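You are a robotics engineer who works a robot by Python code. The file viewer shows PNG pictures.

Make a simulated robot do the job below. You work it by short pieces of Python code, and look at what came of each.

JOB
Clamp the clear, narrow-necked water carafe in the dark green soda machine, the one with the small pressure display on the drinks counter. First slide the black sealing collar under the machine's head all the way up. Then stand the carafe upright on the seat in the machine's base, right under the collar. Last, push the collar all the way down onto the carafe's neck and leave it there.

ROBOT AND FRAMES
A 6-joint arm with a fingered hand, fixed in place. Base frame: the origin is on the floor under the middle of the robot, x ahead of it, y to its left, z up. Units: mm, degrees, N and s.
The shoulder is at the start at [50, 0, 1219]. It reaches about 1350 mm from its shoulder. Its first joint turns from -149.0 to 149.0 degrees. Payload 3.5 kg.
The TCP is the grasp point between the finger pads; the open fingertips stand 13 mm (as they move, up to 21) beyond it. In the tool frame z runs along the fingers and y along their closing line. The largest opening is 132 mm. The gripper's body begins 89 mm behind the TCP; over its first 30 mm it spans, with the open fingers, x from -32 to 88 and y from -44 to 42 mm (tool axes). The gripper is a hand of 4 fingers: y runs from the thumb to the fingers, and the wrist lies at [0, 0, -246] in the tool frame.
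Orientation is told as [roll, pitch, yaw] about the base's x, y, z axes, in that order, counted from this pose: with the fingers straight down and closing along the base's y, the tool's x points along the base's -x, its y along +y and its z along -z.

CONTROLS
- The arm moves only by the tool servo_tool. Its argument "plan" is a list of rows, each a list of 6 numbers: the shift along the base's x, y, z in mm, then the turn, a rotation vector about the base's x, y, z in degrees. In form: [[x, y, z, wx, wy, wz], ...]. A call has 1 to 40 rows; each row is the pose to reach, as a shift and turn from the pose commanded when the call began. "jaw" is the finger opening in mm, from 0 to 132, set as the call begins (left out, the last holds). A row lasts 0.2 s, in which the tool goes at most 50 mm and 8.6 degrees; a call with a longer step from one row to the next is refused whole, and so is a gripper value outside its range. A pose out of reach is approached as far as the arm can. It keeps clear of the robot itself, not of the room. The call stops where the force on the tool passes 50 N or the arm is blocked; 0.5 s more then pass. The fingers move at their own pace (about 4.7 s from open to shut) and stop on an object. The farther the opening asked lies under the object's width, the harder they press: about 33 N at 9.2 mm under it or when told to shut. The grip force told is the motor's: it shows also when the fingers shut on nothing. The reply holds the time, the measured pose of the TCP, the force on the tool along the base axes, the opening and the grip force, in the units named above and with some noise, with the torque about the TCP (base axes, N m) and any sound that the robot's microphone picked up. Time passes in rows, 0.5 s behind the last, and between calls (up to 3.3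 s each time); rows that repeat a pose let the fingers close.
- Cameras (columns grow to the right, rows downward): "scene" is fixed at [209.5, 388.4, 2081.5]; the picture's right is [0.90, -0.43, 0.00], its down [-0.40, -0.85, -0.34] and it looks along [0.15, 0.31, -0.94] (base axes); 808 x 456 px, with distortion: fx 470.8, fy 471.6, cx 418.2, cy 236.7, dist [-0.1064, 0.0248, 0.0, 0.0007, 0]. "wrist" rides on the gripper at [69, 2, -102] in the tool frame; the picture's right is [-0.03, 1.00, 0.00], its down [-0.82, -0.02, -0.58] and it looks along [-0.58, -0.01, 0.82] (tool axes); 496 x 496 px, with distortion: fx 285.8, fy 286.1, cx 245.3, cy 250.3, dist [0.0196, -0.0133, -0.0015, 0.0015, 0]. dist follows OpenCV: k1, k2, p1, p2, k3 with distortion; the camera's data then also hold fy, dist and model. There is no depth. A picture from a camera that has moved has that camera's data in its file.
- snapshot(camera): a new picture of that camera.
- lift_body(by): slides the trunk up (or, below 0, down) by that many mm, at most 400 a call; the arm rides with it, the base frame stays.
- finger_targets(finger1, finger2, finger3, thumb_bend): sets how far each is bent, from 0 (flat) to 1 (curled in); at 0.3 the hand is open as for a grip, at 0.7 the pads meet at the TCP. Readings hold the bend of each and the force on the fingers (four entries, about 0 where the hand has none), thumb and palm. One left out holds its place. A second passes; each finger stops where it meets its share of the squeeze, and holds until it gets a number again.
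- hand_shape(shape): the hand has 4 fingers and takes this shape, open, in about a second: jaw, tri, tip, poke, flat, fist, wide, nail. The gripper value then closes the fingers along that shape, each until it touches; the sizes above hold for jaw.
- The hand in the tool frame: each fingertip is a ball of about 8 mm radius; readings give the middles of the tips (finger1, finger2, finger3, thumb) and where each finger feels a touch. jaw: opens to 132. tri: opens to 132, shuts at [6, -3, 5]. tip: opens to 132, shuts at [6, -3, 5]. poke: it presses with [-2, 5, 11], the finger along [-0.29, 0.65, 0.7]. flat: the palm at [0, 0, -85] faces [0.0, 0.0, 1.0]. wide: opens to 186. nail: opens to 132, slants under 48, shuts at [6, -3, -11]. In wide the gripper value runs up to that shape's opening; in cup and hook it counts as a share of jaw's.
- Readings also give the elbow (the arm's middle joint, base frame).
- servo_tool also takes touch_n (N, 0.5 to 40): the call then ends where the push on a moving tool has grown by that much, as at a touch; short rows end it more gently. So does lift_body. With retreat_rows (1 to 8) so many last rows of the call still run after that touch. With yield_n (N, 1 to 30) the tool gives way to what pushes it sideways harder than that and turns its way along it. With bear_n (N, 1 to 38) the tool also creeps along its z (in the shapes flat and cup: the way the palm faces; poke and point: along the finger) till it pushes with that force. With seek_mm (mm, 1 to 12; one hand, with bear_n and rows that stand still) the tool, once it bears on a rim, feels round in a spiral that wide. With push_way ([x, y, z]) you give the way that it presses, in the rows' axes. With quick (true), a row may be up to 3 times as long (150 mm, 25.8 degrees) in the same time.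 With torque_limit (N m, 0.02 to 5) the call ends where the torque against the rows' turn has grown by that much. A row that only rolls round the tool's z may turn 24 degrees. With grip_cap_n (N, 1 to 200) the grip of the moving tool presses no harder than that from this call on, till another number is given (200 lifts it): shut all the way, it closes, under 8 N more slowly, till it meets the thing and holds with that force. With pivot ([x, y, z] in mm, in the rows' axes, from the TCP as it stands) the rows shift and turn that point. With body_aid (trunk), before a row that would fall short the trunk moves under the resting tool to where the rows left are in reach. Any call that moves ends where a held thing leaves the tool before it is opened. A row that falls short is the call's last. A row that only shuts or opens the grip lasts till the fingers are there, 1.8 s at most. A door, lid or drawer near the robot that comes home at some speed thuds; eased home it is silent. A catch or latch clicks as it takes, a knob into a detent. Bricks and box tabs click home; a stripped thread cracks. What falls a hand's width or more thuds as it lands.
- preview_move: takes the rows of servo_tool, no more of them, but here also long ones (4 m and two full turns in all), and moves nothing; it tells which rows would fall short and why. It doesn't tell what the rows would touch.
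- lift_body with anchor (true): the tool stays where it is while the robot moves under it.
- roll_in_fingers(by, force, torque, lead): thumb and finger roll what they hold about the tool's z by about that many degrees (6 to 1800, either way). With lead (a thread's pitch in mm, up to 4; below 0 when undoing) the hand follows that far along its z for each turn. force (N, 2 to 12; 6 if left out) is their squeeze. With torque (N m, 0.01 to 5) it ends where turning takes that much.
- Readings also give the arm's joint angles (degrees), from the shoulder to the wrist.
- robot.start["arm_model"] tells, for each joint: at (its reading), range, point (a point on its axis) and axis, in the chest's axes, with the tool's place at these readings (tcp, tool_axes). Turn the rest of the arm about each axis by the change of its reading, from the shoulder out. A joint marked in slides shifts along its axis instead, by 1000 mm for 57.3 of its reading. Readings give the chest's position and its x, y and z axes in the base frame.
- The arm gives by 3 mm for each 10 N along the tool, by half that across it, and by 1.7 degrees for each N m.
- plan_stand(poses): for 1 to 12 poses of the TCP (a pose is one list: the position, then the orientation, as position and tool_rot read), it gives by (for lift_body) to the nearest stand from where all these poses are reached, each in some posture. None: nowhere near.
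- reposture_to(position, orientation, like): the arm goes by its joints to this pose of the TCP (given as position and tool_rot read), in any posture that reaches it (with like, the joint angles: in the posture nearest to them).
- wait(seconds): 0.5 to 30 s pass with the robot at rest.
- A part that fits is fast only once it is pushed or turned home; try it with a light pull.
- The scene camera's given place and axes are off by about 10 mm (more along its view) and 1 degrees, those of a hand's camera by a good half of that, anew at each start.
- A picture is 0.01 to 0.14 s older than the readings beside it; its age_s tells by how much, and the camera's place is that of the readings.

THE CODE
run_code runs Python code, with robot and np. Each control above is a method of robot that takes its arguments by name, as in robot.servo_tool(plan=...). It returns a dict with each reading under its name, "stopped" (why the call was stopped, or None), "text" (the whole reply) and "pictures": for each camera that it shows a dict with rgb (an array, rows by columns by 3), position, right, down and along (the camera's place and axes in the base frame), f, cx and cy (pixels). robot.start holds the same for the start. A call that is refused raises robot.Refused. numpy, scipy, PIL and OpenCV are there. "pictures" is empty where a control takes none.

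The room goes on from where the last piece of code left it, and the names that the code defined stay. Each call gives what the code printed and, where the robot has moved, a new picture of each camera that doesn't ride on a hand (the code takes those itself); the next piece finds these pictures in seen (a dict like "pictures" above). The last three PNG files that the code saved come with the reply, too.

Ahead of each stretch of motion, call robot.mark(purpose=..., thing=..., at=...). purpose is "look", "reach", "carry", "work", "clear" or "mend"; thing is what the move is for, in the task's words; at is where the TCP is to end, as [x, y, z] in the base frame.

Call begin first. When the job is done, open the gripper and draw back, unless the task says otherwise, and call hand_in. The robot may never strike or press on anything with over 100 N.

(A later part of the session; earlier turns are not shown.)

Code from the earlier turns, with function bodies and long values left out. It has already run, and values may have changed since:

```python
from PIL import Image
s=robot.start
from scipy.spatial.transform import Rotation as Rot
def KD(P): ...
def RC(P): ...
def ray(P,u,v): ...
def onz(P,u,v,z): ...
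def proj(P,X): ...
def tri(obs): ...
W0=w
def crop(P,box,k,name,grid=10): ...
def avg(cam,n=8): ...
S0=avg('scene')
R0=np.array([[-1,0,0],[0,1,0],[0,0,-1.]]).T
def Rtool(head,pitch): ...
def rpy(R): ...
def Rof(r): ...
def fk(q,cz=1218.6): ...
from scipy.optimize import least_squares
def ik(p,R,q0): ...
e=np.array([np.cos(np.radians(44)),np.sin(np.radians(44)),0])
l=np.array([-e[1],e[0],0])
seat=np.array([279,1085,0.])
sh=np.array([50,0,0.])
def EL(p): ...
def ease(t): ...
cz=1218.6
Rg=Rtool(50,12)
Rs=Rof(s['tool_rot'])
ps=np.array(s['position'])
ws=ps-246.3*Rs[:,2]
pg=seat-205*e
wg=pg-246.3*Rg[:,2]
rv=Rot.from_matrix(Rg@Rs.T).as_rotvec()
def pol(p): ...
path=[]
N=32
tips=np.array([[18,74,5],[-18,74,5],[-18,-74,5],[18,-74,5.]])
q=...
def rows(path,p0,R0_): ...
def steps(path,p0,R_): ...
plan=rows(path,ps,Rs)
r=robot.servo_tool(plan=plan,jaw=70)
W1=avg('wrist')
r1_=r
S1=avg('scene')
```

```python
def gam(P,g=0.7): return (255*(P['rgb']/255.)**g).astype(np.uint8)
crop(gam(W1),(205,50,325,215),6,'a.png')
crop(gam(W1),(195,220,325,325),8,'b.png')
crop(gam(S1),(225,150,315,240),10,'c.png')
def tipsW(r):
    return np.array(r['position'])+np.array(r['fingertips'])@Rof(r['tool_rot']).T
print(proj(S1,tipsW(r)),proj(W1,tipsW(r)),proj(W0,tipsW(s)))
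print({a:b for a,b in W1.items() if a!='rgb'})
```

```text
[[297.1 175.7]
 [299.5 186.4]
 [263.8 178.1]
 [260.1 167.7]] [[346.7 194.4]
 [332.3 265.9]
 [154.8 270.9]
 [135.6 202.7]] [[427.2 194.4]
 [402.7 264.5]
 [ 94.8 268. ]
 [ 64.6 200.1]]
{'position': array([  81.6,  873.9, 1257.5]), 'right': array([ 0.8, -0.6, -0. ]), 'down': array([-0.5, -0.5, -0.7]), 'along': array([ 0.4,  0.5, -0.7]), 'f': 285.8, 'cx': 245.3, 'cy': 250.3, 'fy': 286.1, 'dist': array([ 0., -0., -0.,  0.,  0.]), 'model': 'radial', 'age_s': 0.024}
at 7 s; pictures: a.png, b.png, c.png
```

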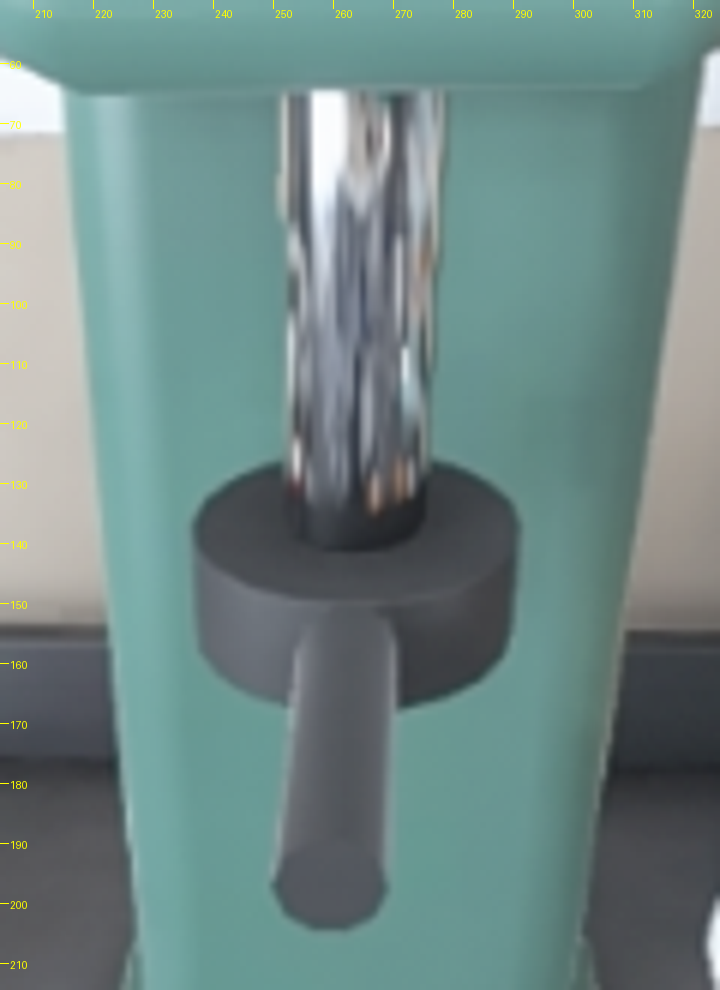

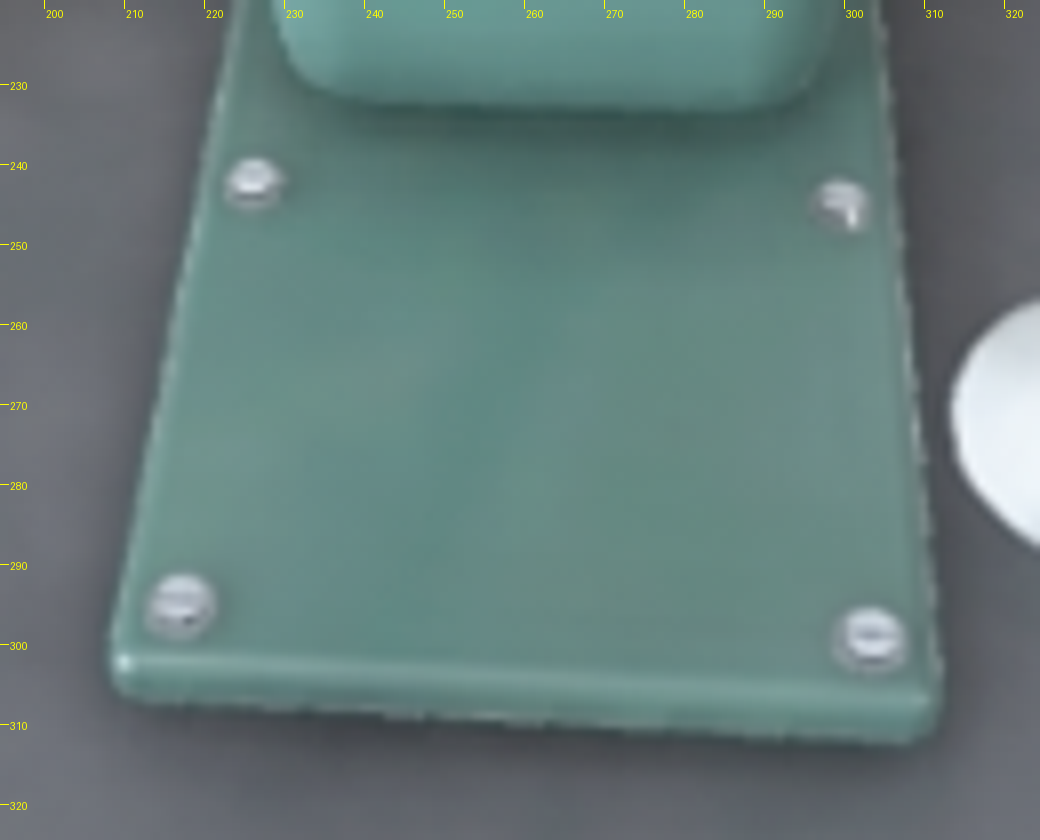

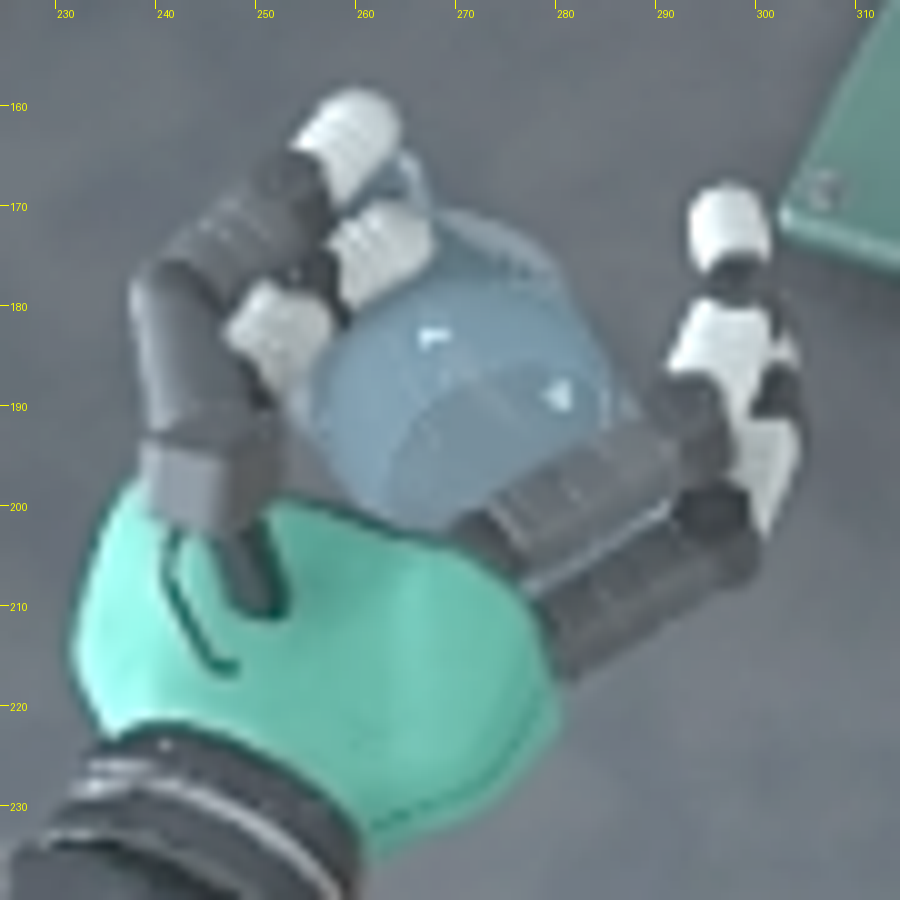

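```python
crop(W1,(300,175,400,305),8,'a.png')
crop(W1,(100,180,200,310),8,'b.png')
a=crop(W0,(40,180,140,310),6,'c.png');b=crop(W0,(360,170,460,300),6,'c.png')
im=Image.new('RGB',(1200,780));im.paste(a,(0,0));im.paste(b,(600,0));im.save('c.png')
```

```text
at 7 s; pictures: a.png, b.png, c.png
```

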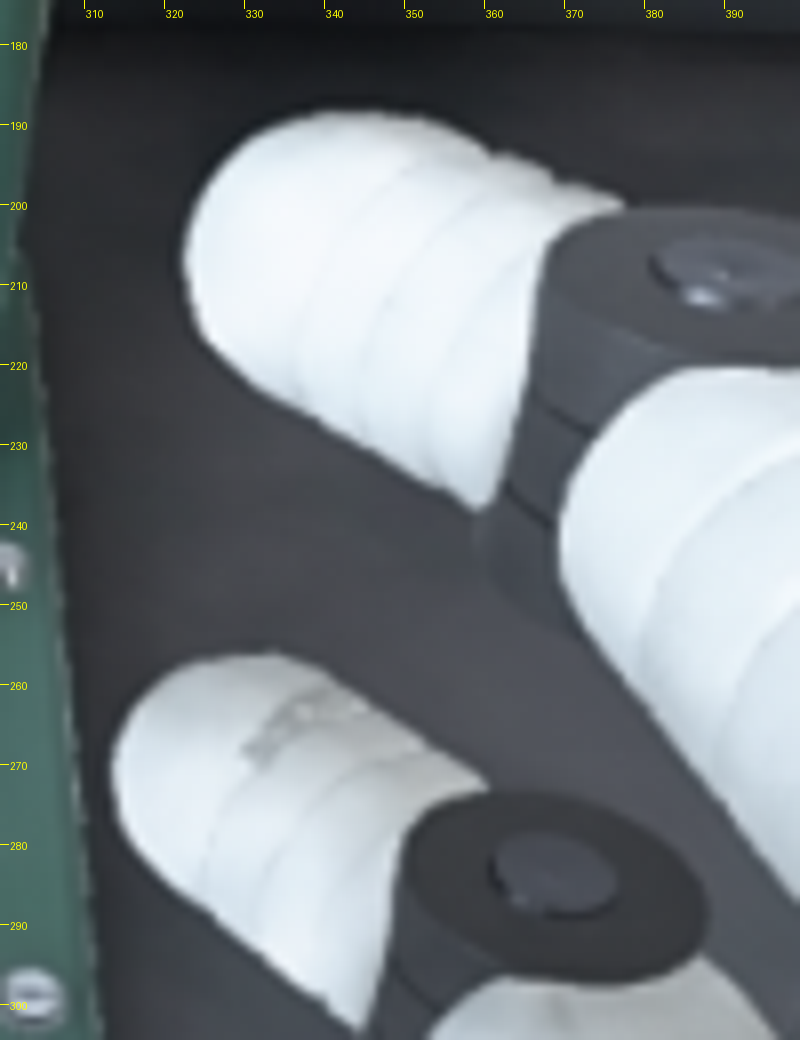

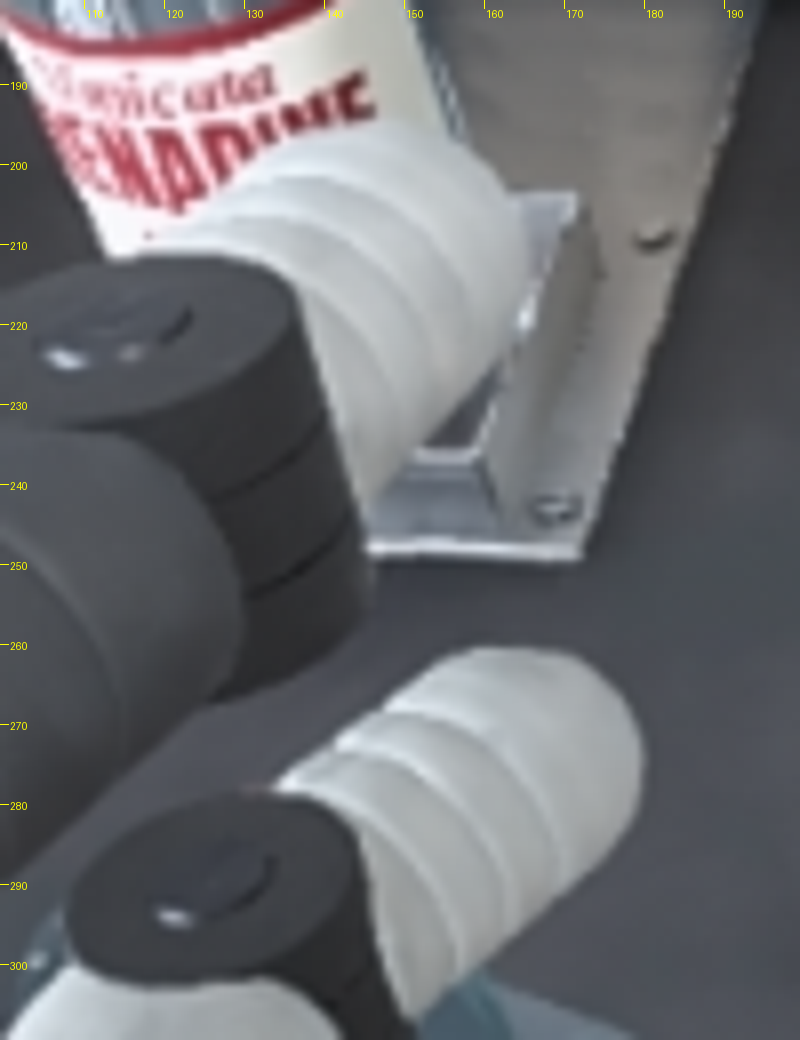

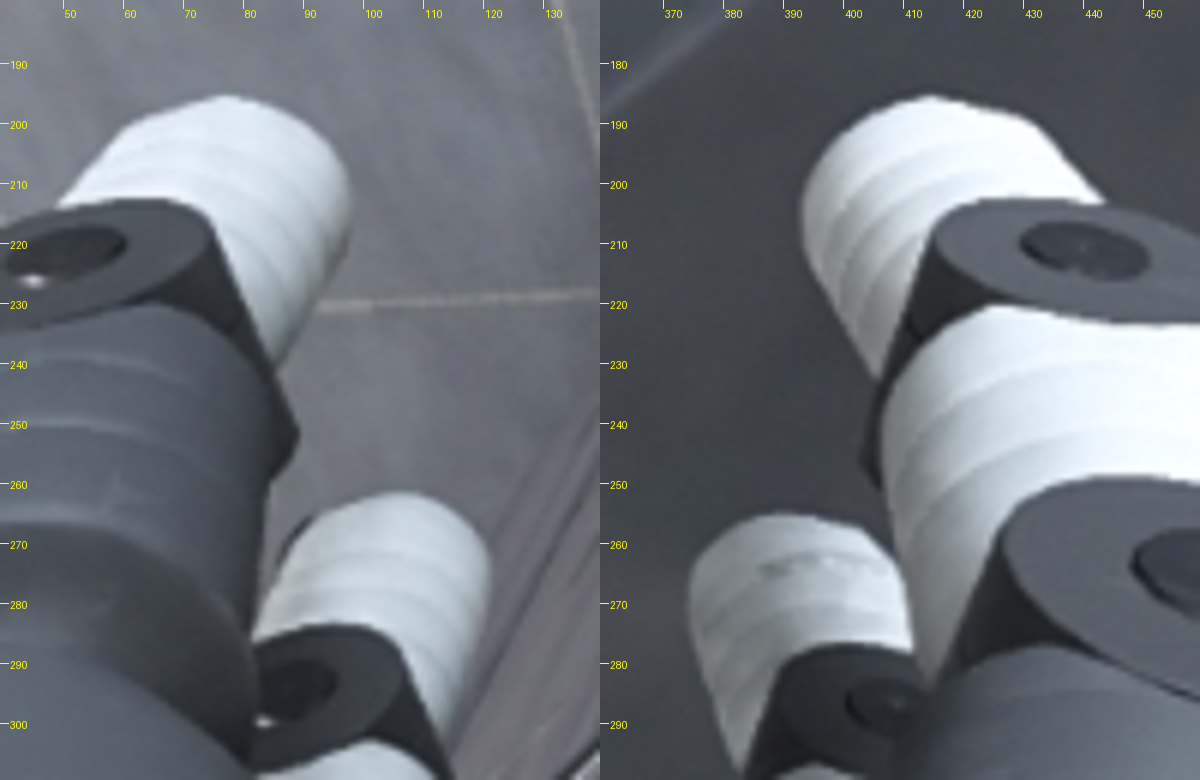

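```python
def adj(P,d):
    Q=dict(P);R=RC(P);Q['position']=np.array(P['position'])+R@d[:3]
    R2=R@Rot.from_rotvec(d[3:6],degrees=True).as_matrix();Q['right'],Q['down'],Q['along']=R2.T;return Q
def tipsN(r,P=None):
    t=np.array(r['fingertips']);y=np.abs(t[:,1]).mean();z=t[:,2].mean()
    t=np.array([[18,y,z],[-18,y,z],[-18,-y,z],[18,-y,z]])
    return np.array(r['position'])+t@Rof(r['tool_rot']).T
# fixed obs: (cam,P,X,uv,sigma)
FO=[]
for X,uv in zip(tipsN(r1_),[(342,206.7),(329.8,272),(163.8,276.2),(146,213)]): FO.append(('w',W1,X,uv,2))
for X,uv in zip(tipsN(s),[(414.5,204),(392,271),(103.3,277.2),(76.5,213.8)]): FO.append(('w',W0,X,uv,2.5))
T=tipsN(r1_)
for X,uv in zip(T[[0,2,3]],[(297.2,171.9),(263.8,173.5),(260.4,162.4)]): FO.append(('s',S0,X,uv,0.7))
for X,uv in zip(tipsN(s)[:2],[(576,386.7),(589.8,379.7)]): FO.append(('s',S0,X,uv,0.7))
names=['mx','my','yaw','zs','sw','sf','sb','ztop','rc','hl','hz','cx','cy','zc','ch']
x0=dict(mx=279,my=1085,yaw=44,zs=930,sw=62,sf=-54,sb=54,ztop=1130,rc=28,hl=90,hz=-12,cx=89,cy=1035,zc=915,ch=170)
def M(m,a,b,z):
    y=np.radians(m['yaw']);return np.array([m['mx']+a*np.cos(y)-b*np.sin(y),m['my']+a*np.sin(y)+b*np.cos(y),z])
LM={'FL':lambda m:M(m,m['sf'],m['sw'],m['zs']),'FR':lambda m:M(m,m['sf'],-m['sw'],m['zs']),'BR':lambda m:M(m,m['sb'],-m['sw'],m['zs']),'BL':lambda m:M(m,m['sb'],m['sw'],m['zs']),
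 'hend':lambda m:M(m,-m['hl'],0,m['ztop']+m['hz']),'ctop':lambda m:np.array([m['cx'],m['cy'],m['zc']+m['ch']])}
LO=[('s',S0,k,uv,0.5) for k,uv in dict(FL=(306.8,168.5),FR=(348,182.6),BR=(363.6,150.5),BL=(323.3,137),ctop=(258.8,171)).items()]
LO+=[('s',S0,'hend',(306,146.7),0.8)]
LO+=[('w',W1,k,uv,0.5) for k,uv in dict(FL=(217,295.2),FR=(303.2,299.3),BR=(299.8,245.3),BL=(226.1,242.3),hend=(259.4,196.9)).items()]
# circle obs: (cam,P,circlefn,points,sigma)
CI={'coltop':lambda m:(M(m,0,0,m['ztop']),m['rc'])}
CO=[('w',W1,'coltop',[(236.5,137.5),(291.2,137.5),(264,149.6),(251,126.4),(277,126.2),(244,145.7),(283,146)],0.6),
    ('s',S0,'coltop',[(310.3,115.5),(319,124.4),(313,121.8),(331.5,113.5),(327,121.5)],0.8)]
def circ_res(P,c,rad,pts):
    th=np.linspace(0,2*np.pi,181);C=proj(P,c+rad*np.c_[np.cos(th),np.sin(th),0*th]);out=[]
    for p in np.array(pts,float):
        i=np.argmin(np.linalg.norm((C[:-1]+C[1:])/2-p,axis=1));d=C[i+1]-C[i];v=p-C[i];out.append((d[0]*v[1]-d[1]*v[0])/np.linalg.norm(d))
    return np.array(out)
EX=[]
def solve(verbose=True):
    global DS,DW,mm
    names=list(x0)
    def f(v):
        D={'s':v[:6],'w':v[6:12]};m=dict(zip(names,v[12:]))
        o=[v[:3]/np.array([8,8,14]),v[3:6]/0.8,v[6:9]/np.array([4,4,7]),v[9:12]/0.5,(v[12:]-np.array([x0[k] for k in names]))/200]
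        for c,P,X,uv,sg in FO:o.append((proj(adj(P,D[c]),X)[0]-uv)/sg)
        for c,P,k,uv,sg in LO:o.append((proj(adj(P,D[c]),LM[k](m))[0]-uv)/sg)
        for c,P,k,pts,sg in CO:o.append(circ_res(adj(P,D[c]),*CI[k](m),pts)/sg)
        for fn in EX:o.append(np.atleast_1d(fn(m,D)))
        return np.concatenate(o)
    res=least_squares(f,np.r_[np.zeros(12),[x0[k] for k in names]],x_scale='jac',diff_step=None)
    v=res.x;sd=np.sqrt(np.diag(np.linalg.inv(res.jac.T@res.jac)))
    DS,DW=v[:6],v[6:12];mm=dict(zip(names,v[12:]))
    print('DS',DS,'DW',DW,sd[6:12]);print({k:(round(float(a),1),round(float(b),1)) for k,a,b in zip(names,v[12:],sd[12:])});print('res',res.fun[12+len(names):])
solve()
```

```text
DS [-2.8  7.  19.9  0.3 -0.  -0.9] DW [-0.8 -3.7 -8.8 -0.1  0.   0.2] [0.7 0.8 0.8 0.3 0.2 0.2]
{'mx': (271.8, 1.5), 'my': (1074.9, 2.0), 'yaw': (44.8, 0.3), 'zs': (920.1, 3.5), 'sw': (61.8, 0.6), 'sf': (-51.7, 2.4), 'sb': (54.8, 2.9), 'ztop': (1131.7, 1.6), 'rc': (26.9, 0.4), 'hl': (86.2, 3.1), 'hz': (-10.0, 2.2), 'cx': (85.5, 25.6), 'cy': (1028.5, 134.2), 'zc': (911.2, 175.1), 'ch': (166.2, 175.1)}
res [-0.8  0.9 -0.5  0.  -1.3 -0.2 -0.5  0.3  1.2  0.2  1.  -0.8  0.8 -0.9
  1.4 -0.4  0.   0.3 -0.4 -0.1 -0.6  0.3  0.3 -0.1 -0.3 -0.1  0.5 -0.5
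 -0.2 -0.4 -0.4 -0.2  0.2  0.2  0.  -0.   0.   0.1 -0.3 -0.2  0.4  0.7
 -0.1 -0.2 -0.   0.3  0.1 -0.   0.7  0.9 -0.3 -0.4 -0.3 -0.3  0.3 -0.7
 -0.1 -0.4 -1.2 -1.2]
at 7 s; pictures: none, as the robot has not moved
```

```python
tgt=M(mm,-68,0,1082)
robot.mark(purpose='reach',thing='black sealing collar',at=[float(x) for x in tgt])
r=robot.lift_body(by=-87);print(r['text']);r2_=r
W2=avg('wrist');S2=avg('scene')
crop(gam(W2),(0,0,496,496),2,'w.png',grid=50)
for k in LM: print(k,proj(adj(W2,DW),LM[k](mm)))
```

```text
time_s: 8.3
position: [132.9, 942.5, 1081.0]
tool_rot: [-0.5, 77.9, -130.6]
wrist_force: [0.7, 0.2, 0.0]
ft_torque: [-0.03, 0.01, 0.0]
opening: 69.9
grasp_force: 0.0
shape: jaw
bend: [0.49, 0.49, 0.49, 0.49]
finger forces: [0.0, 0.0, 0.0, 0.0, 0.0, 0.0]
fingertips: [[18.7, 43.5, 6.1], [-18.1, 43.1, 5.8], [-18.4, -42.8, 5.1], [18.0, -42.9, 4.6]]
joint angles: [-95.4, 0.0, 8.1, 8.1, -73.3, -46.6, 168.5]
elbow: [-10.7, 657.2, 1131.3]
trunk travel left (down, up): [-797.0, 173.0]
chest position: [-0.6, -0.6, 1132.0]
chest axes: [[1.0, 0.0, 0.0], [0.0, 1.0, -0.0001], [0.0, 0.0001, 1.0]]
FL [[211.8 253.9]]
FR [[314.6 258.2]]
BR [[308.6 202.2]]
BL [[223.3 200. ]]
hend [[265.5  76.6]]
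ctop [[ 81.7 213.8]]
at 8 s; pictures: scene, w.png
```

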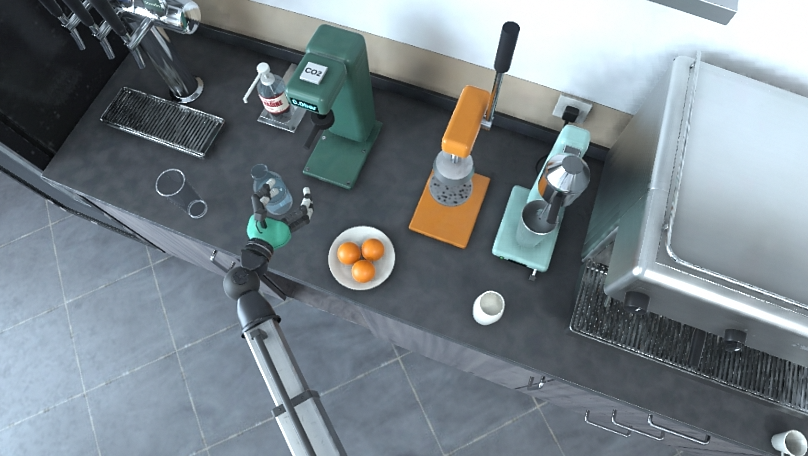

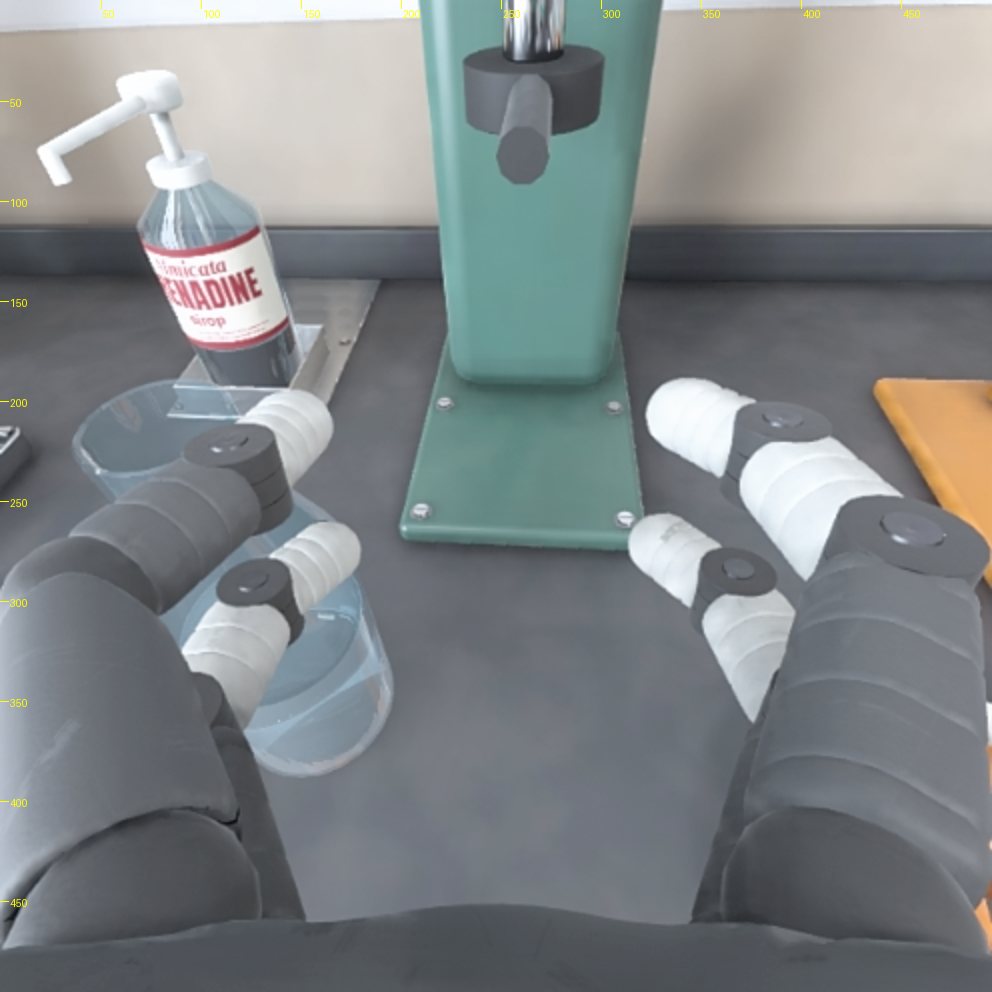

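```python
np.set_printoptions(precision=4)
for Q in (W0,W1,W2): print(Q['position'],Q['right'],Q['along'])
for i in range(3): print(robot.snapshot(camera='wrist')['pictures']['wrist']['position'])
for Q,rr in ((W0,s),(W1,r1_),(W2,r2_)):
    R=Rof(rr['tool_rot']);print(R.T@(Q['position']-rr['position']),R.T@Q['right'],R.T@Q['along'], fk(rr['joint angles'],rr['chest position'][2])[0])
np.set_printoptions(precision=1)
crop(gam(W2),(220,0,315,100),9,'a.png')
crop(gam(W2),(195,180,325,280),8,'b.png')
crop(gam(W2),(20,175,210,400),5,'c.png')
```

```text
[ 506.6  208.4 1075. ] [0.0245 0.9997 0.0008] [ 0.5775 -0.0135 -0.8163]
[  81.6  873.9 1257.5] [ 0.7611 -0.6481 -0.0273] [ 0.4252  0.5301 -0.7336]
[  79.7  875.8 1170. ] [ 0.7616 -0.6474 -0.0269] [ 0.4234  0.5286 -0.7357]
[  79.7  875.8 1170. ]
[  79.7  875.8 1170. ]
[  79.7  875.8 1170. ]
[  68.0018    0.9813 -103.4   ] [-0.0228  0.9997 -0.0008] [-0.5775 -0.0125  0.8163] [574.6853 206.6283 972.3   ]
[  68.4902    3.4727 -102.7512] [-0.026   0.9997  0.0001] [-0.5749 -0.015   0.818 ] [ 132.9653  944.1718 1167.9253]
[  69.1497    2.123  -102.0487] [-0.0254  0.9996  0.0009] [-0.5775 -0.0154  0.8162] [ 132.8761  944.1634 1080.5262]
at 8 s; pictures: a.png, b.png, c.png
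```

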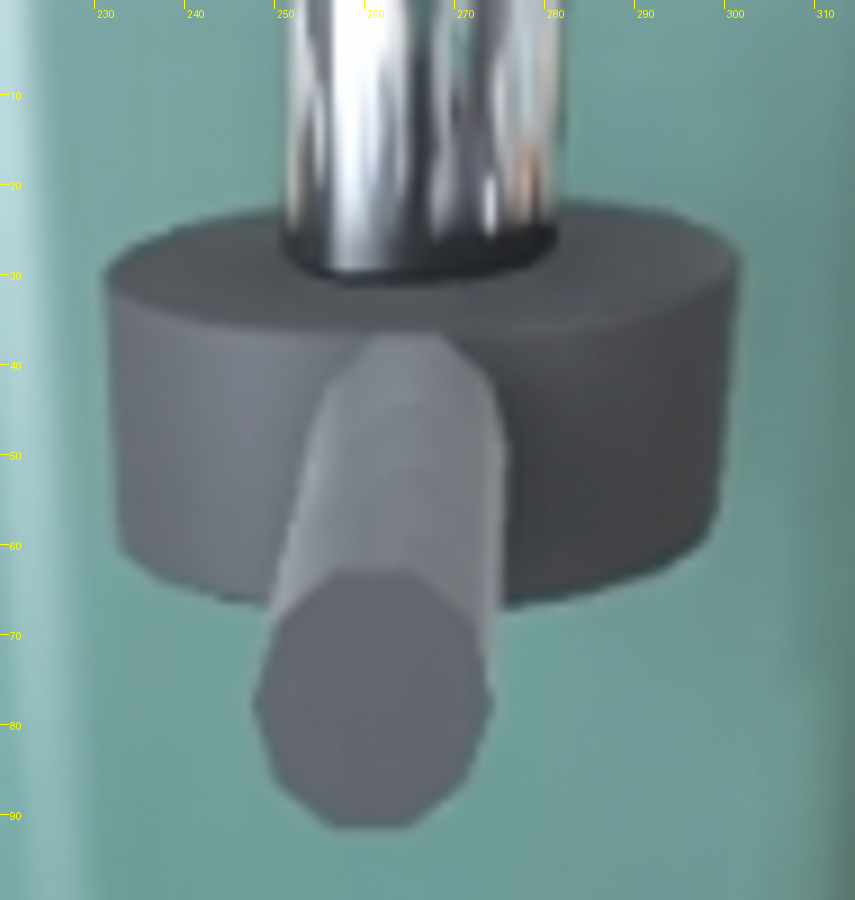

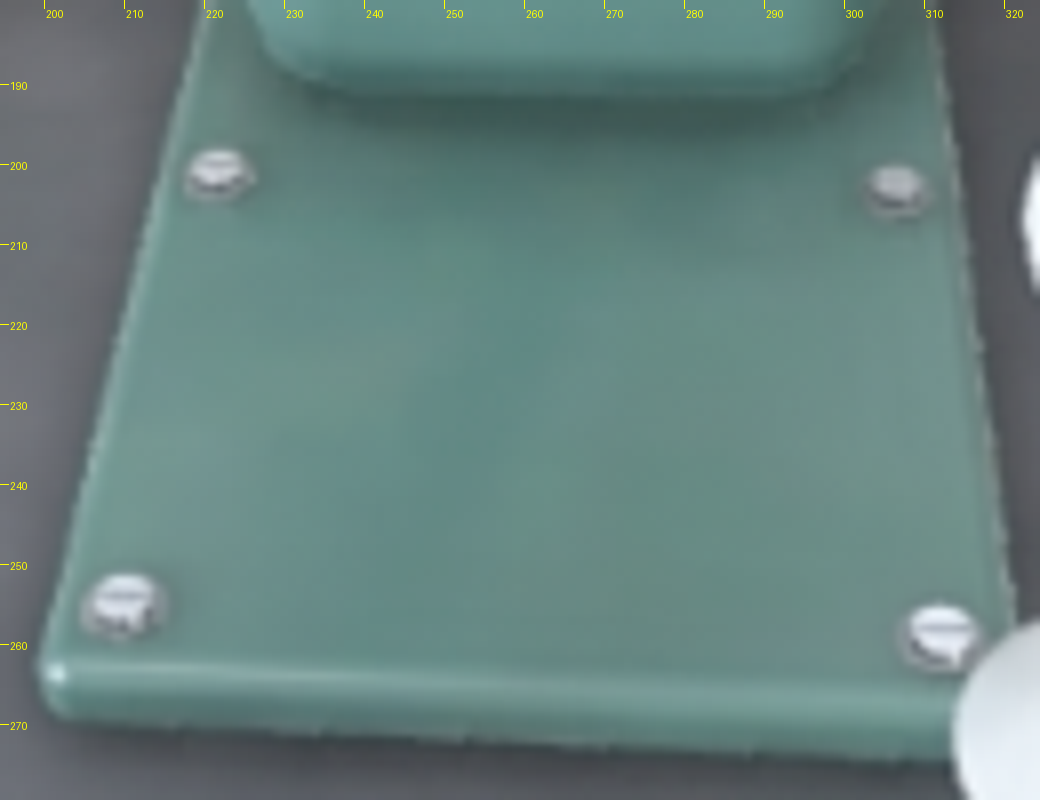

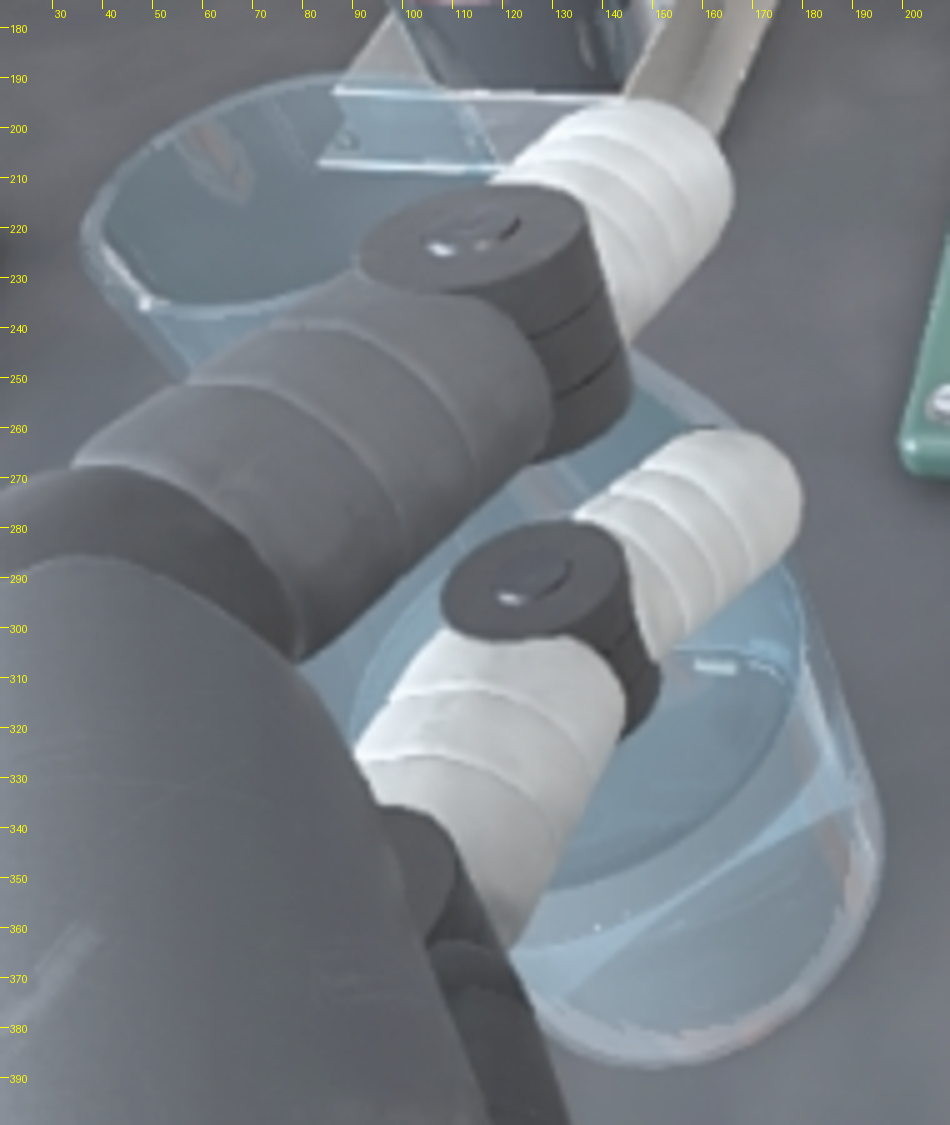

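```python
ct=np.array([68.8,2.1,-102.4]);ca=np.array([-0.577,-0.0145,0.8166]);cr=np.array([-0.025,0.9997,0.]);ca/=np.linalg.norm(ca);cr-=ca*(cr@ca);cr/=np.linalg.norm(cr);Rct=np.array([cr,np.cross(ca,cr),ca]).T
def setpose(Q,p,R):
    if 'raw' not in Q: Q['raw']=toolof(Q)
    Q['position']=np.array(p)+R@ct;Q['right'],Q['down'],Q['along']=(R@Rct).T;Q['tp']=np.array(p,float);Q['tR']=R
def toolof(Q):
    R=RC(Q)@Rct.T;return np.array(Q['position'])-R@ct,R
def meanR(L): return Rot.from_matrix(np.array(L)).mean().as_matrix()
Rm=meanR([toolof(W1)[1],toolof(W2)[1],Rof(r1_['tool_rot']),Rof(r2_['tool_rot'])]);print(rpy(Rm),Rot.from_matrix(Rm@Rg.T).as_rotvec(degrees=True)*10)
setpose(W1,[133.3,942.2,1168.3],Rm);setpose(W2,[133.3,942.2,1081.2],Rm);setpose(W0,[575.5,207,972.2],R0)
def tipsT(y,z=5.1): return np.array([[18,y,z],[-18,y,z],[-18,-y,z],[18,-y,z]])
def tw(Q,y,z=5.1): return Q['tp']+tipsT(y,z)@Q['tR'].T
FO=[]
for X,uv in zip(tw(W1,43),[(342,206.7),(329.8,272),(163.8,276.2),(146,213)]): FO.append(('w',W1,X,uv,2))
for X,uv in zip(tw(W0,74),[(414.5,204),(392,271),(103.3,277.2),(76.5,213.8)]): FO.append(('w',W0,X,uv,2.5))
for X,uv in zip(tw(W1,43)[[0,2,3]],[(297.2,171.9),(263.8,173.5),(260.4,162.4)]): FO.append(('s',S0,X,uv,0.7))
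for X,uv in zip(tw(W0,74)[:2],[(576,386.7),(589.8,379.7)]): FO.append(('s',S0,X,uv,0.7))
LO+=[('w',W2,k,uv,0.5) for k,uv in dict(FL=(209.7,255.2),FR=(311.9,259.1),BR=(306.5,203.1),BL=(221.7,201.3),hend=(261,77.3)).items()]
x0.update(rn=20,rb=37,cth=22)
CI['colbot']=lambda m:(M(m,0,0,m['ztop']-m['cth']),m['rc'])
CI['neck']=lambda m:(np.array([m['cx'],m['cy'],m['zc']+m['ch']]),m['rn'])
CI['cbot']=lambda m:(np.array([m['cx'],m['cy'],m['zc']+2]),m['rb'])
CO+=[('w',W2,'coltop',[(230.8,30),(301.8,28.3),(250,36.3),(280,36.2),(250,22.5),(283,21.5),(240,24.7),(295,23.2)],0.6),
('w',W2,'colbot',[(240,64.5),(248,66.6),(276,67.1),(290,64.3),(297,60.6),(234,61.3)],0.6),
('w',W1,'colbot',[(245,164.3),(252,167),(271,167.6),(282,163.8),(288,158.3),(239,159.3)],0.6),
('w',W2,'neck',[(35.5,222),(50,204),(70,193.3),(90,189.3),(60,238.3),(72,236.5),(48,236.5)],1),
('s',S0,'neck',[(250,172),(260,163),(267.3,169.5),(257.5,179)],0.6),
('w',W2,'cbot',[(196,342),(192,358),(180,375),(165,385),(150,388),(135,385),(125,378)],1),
('s',S0,'cbot',[(292.3,201),(289,209),(284,213),(278,214.7),(271,213)],0.6)]
solve()
print('head', [ (a,(lambda o,d:(o+d*((M(mm,a,0,0)-o)@e)/(d@e))[2].round())(*ray(adj(W1,DW),265,64.3))) for a in (-30,-40,-50)])
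```

```text
[  -0.6   77.9 -130.7] [ 0.3  1.4 -1. ]
DS [-0.9  7.  18.3  0.3 -0.1 -1. ] DW [ 0.2 -2.9 -8.9 -0.  -0.1  0. ] [0.6 0.6 0.8 0.2 0.2 0.2]
{'mx': (271.6, 0.8), 'my': (1077.7, 1.0), 'yaw': (45.1, 0.3), 'zs': (917.3, 1.7), 'sw': (62.0, 0.4), 'sf': (-53.7, 1.4), 'sb': (53.3, 1.9), 'ztop': (1129.0, 0.8), 'rc': (27.5, 0.2), 'hl': (90.1, 1.3), 'hz': (-7.6, 0.6), 'cx': (84.1, 0.7), 'cy': (1027.7, 1.7), 'zc': (901.5, 3.4), 'ch': (177.5, 2.6), 'rn': (20.7, 0.4), 'rb': (38.1, 0.8), 'cth': (19.5, 0.3)}
res [ 0.1  0.5  0.2 -0.2 -0.6 -0.7  0.3 -0.3  0.1  0.8  0.  -0.2 -0.2 -0.5
  0.2  0.  -0.1  0.5 -0.3 -0.  -0.4  0.4  0.4 -0.2 -0.2 -0.1  0.5 -0.3
 -0.2 -0.4 -0.5 -0.3  0.1  0.3 -0.1 -0.2 -0.7  0.5 -0.1 -0.4  0.2  0.4
 -0.3 -0.5  0.   0.   0.3 -0.4  0.  -0.1  0.3  0.4 -0.2  0.5 -0.4 -0.2
 -0.2  0.2  0.4  0.2 -0.6 -0.7 -0.7 -0.5 -0.1 -0.6  0.1 -0.2 -1.7 -1.2
  0.8  0.6  0.2  0.9  0.2  0.4 -0.1  0.8 -0.3  0.   0.2  0.4  0.2 -0.2
 -0.   0.2  0.  -0.5 -0.7 -0.   0.3 -0.8 -0.1  0.2  0.1 -0.5 -0.2  0.3
  0.4  0.1  0.6  0.2 -0.5 -0.2  0.3  0.  -0.2  0.2 -0.   0.1  0.3  0.4
 -0.2]
head [(-30, np.float64(1200.0)), (-40, np.float64(1202.0)), (-50, np.float64(1205.0))]
at 8 s; pictures: none, as the robot has not moved
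```

```python
cur=[np.array([133.3,942.2,1081.2]),Rm.copy()]   # best estimate of the commanded pose in true coordinates
def mkpath(p1,R1,N,via=None):
    p0,R_=cur; w0=p0-246.3*R_[:,2]; w1=np.array(p1,float)-246.3*R1[:,2]; w1[2]=w0[2]
    rv=Rot.from_matrix(R1@R_.T).as_rotvec(); out=[]
    for i in range(1,N+1):
        t=ease(i/N);R=Rot.from_rotvec(rv*t).as_matrix()@R_
        p=p0+(np.array(p1,float)-p0)*t if via is None else (1-t)**2*p0+2*t*(1-t)*np.array(via,float)+t*t*np.array(p1,float)
        p[2]=w0[2]+246.3*R[2,2]; out.append((p,R))
    return out
def go(path,**kw):
    r=robot.servo_tool(plan=rows(path,*cur),**kw);print(r['text'])
    if r['stopped']: print('STOPPED',r['stopped']);cur[0]=np.array(r['position']);cur[1]=Rof(r['tool_rot'])
    else: cur[0]=path[-1][0].copy();cur[1]=path[-1][1].copy()
    print('cur',cur[0]);return r
pth=mkpath(M(mm,-70,0,1081),Rm,12)
robot.mark(purpose='reach',thing='black sealing collar',at=[float(x) for x in pth[-1][0]])
r=go(pth,jaw=0);r3_=r
W3=avg('wrist');print(toolof(W3)[0])
crop(gam(W3),(0,0,496,496),2,'w.png',grid=50)
for k in LM: print(k,proj(adj(W3,DW),LM[k](mm)))
```

```text
time_s: 11.1
position: [222.6, 1027.7, 1081.4]
tool_rot: [-0.5, 77.8, -130.6]
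wrist_force: [0.8, -0.2, -0.2]
ft_torque: [0.01, -0.01, 0.01]
opening: 0.0
grasp_force: 3.0
shape: jaw
bend: [0.71, 0.71, 0.71, 0.7]
finger forces: [0.0, 0.0, 0.0, 0.0, 0.1, 0.0]
fingertips: [[18.5, 5.9, 5.1], [-18.4, 5.9, 5.2], [-18.3, -6.1, 5.1], [17.2, -5.7, 4.5]]
joint angles: [-88.8, 0.0, 10.4, 10.4, -71.1, -40.3, 165.5]
elbow: [67.1, 745.1, 1131.1]
joints allow a turn about the tool's z of: [0.0, -330.0]
trunk travel left (down, up): [-797.0, 173.0]
chest position: [-0.6, -0.7, 1131.9]
chest axes: [[1.0, 0.0, 0.0], [0.0, 1.0, 0.0], [0.0, 0.0, 1.0]]
cur [ 222.2 1028.1 1081.2]
[ 223.8 1026.3 1081.1]
FL [[183.3 352.8]]
FR [[317.6 362.3]]
BR [[309.2 269.9]]
BL [[203.7 265.1]]
hend [[227.9 209.3]]
ctop [[-136.1  494.7]]
at 11 s; pictures: scene, w.png
```

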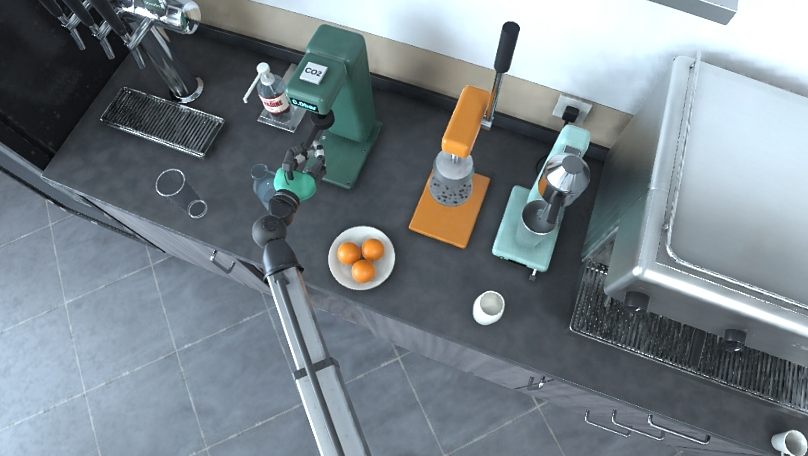

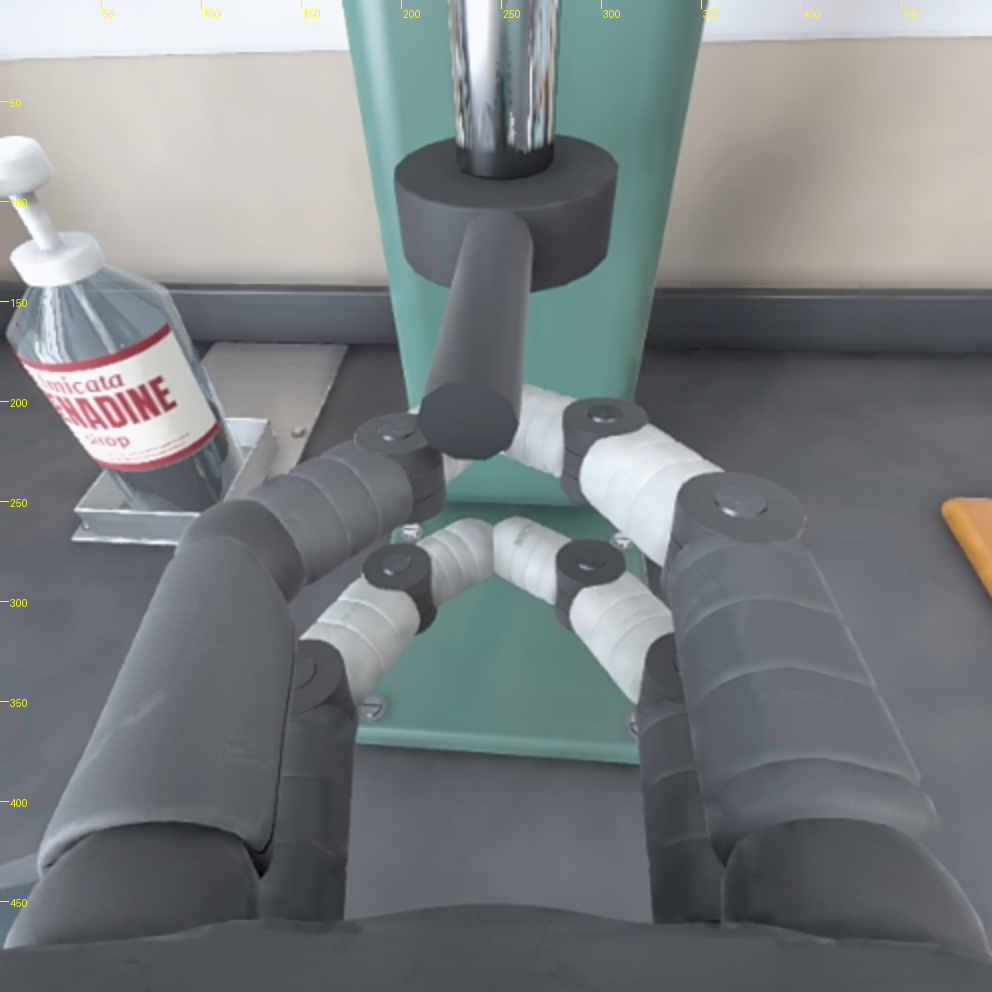

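```python
setpose(W3,[222.7,1027.6,1081.2],Rm)
robot.mark(purpose='work',thing='black sealing collar',at=[222.,1028.,1160.])
r=robot.lift_body(by=82,touch_n=14);print(r['text'],r['stopped']);r4_=r
W4=avg('wrist');print(toolof(W4)[0])
crop(gam(W4),(0,0,496,496),2,'w.png',grid=50)
```

```text
time_s: 14.4
position: [223.3, 1028.5, 1117.4]
tool_rot: [-0.8, 77.8, -130.8]
wrist_force: [-0.2, -1.4, -14.0]
ft_torque: [-0.02, 0.05, 0.02]
opening: 0.0
grasp_force: 33.3
shape: jaw
bend: [0.71, 0.72, 0.72, 0.72]
finger forces: [0.0, 0.0, 0.1, 0.1, 0.1, 0.0]
fingertips: [[18.4, 5.0, 3.7], [-18.3, 4.3, 3.0], [-18.3, -3.7, 4.0], [17.8, -3.5, 4.1]]
joint angles: [-88.8, 0.0, 10.4, 10.4, -71.0, -40.4, 165.5]
elbow: [65.4, 744.3, 1170.3]
trunk travel left (down, up): [-835.0, 135.0]
chest position: [-0.5, 0.2, 1170.8]
chest axes: [[1.0, 0.0, -0.0002], [0.0, 1.0, -0.0012], [0.0002, 0.0012, 1.0]]
stopped: the force on the tool changed by as much as was asked; the commanded pose is now the measured one the force on the tool changed by as much as was asked; the commanded pose is now the measured one
[ 223.2 1029.7 1117.7]
at 14 s; pictures: scene, w.png
```

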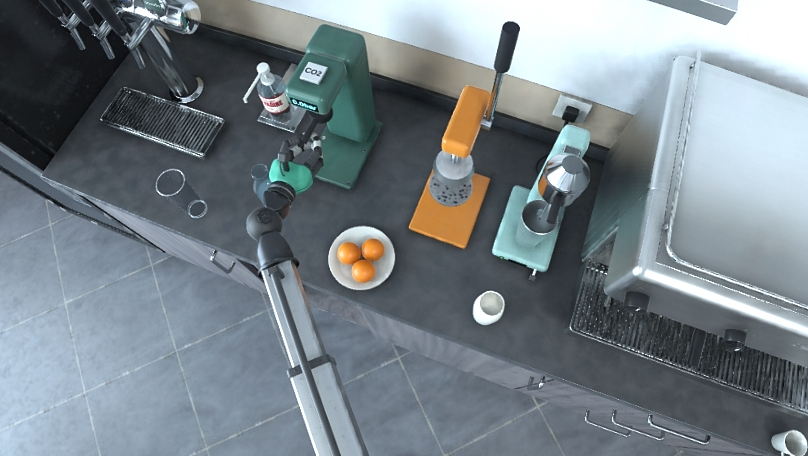

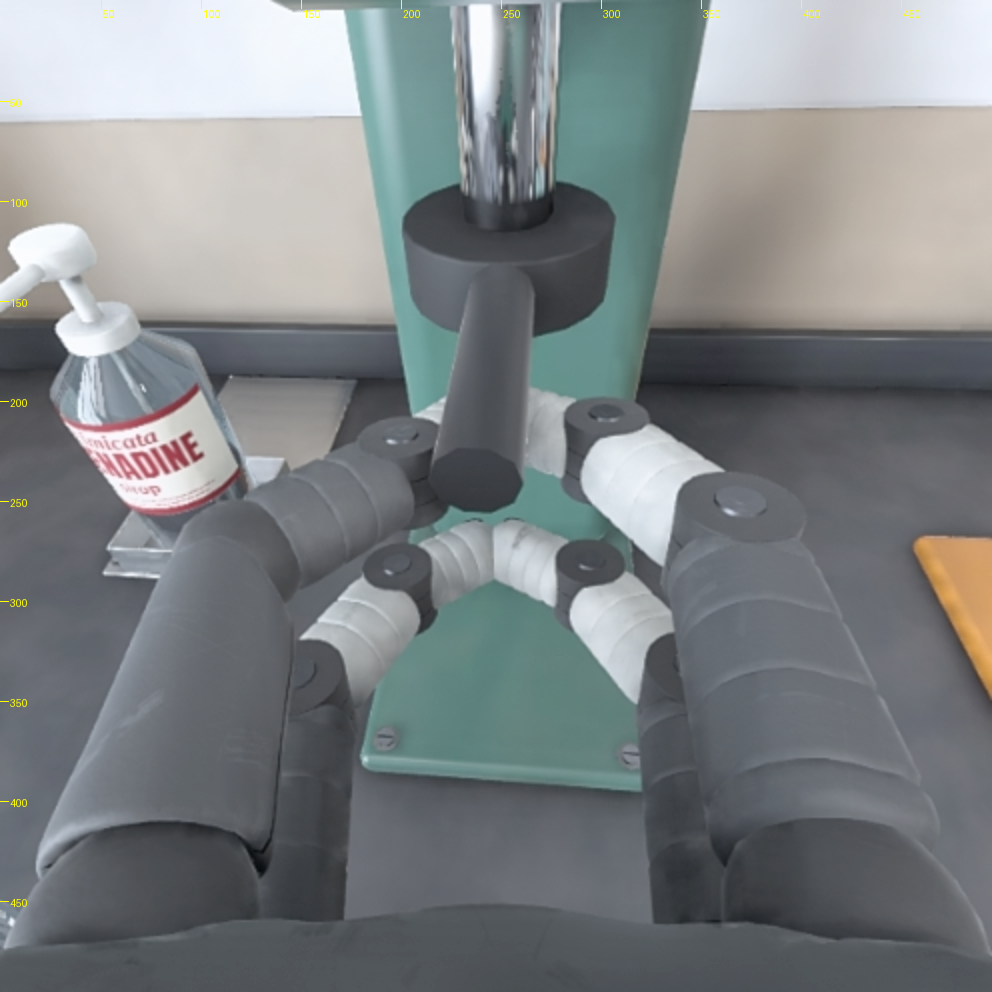

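```python
crop(gam(W3),(185,50,325,240),6,'a.png')
crop(gam(W4),(185,75,325,265),6,'b.png')
a=crop(gam(W3),(170,250,330,400),6,'c.png');b=crop(gam(W4),(170,350,330,400),6,'c.png')
im=Image.new('RGB',(960,1200));im.paste(a,(0,0));im.paste(b,(0,900));im.save('c.png')
```

```text
at 14 s; pictures: a.png, b.png, c.png
```

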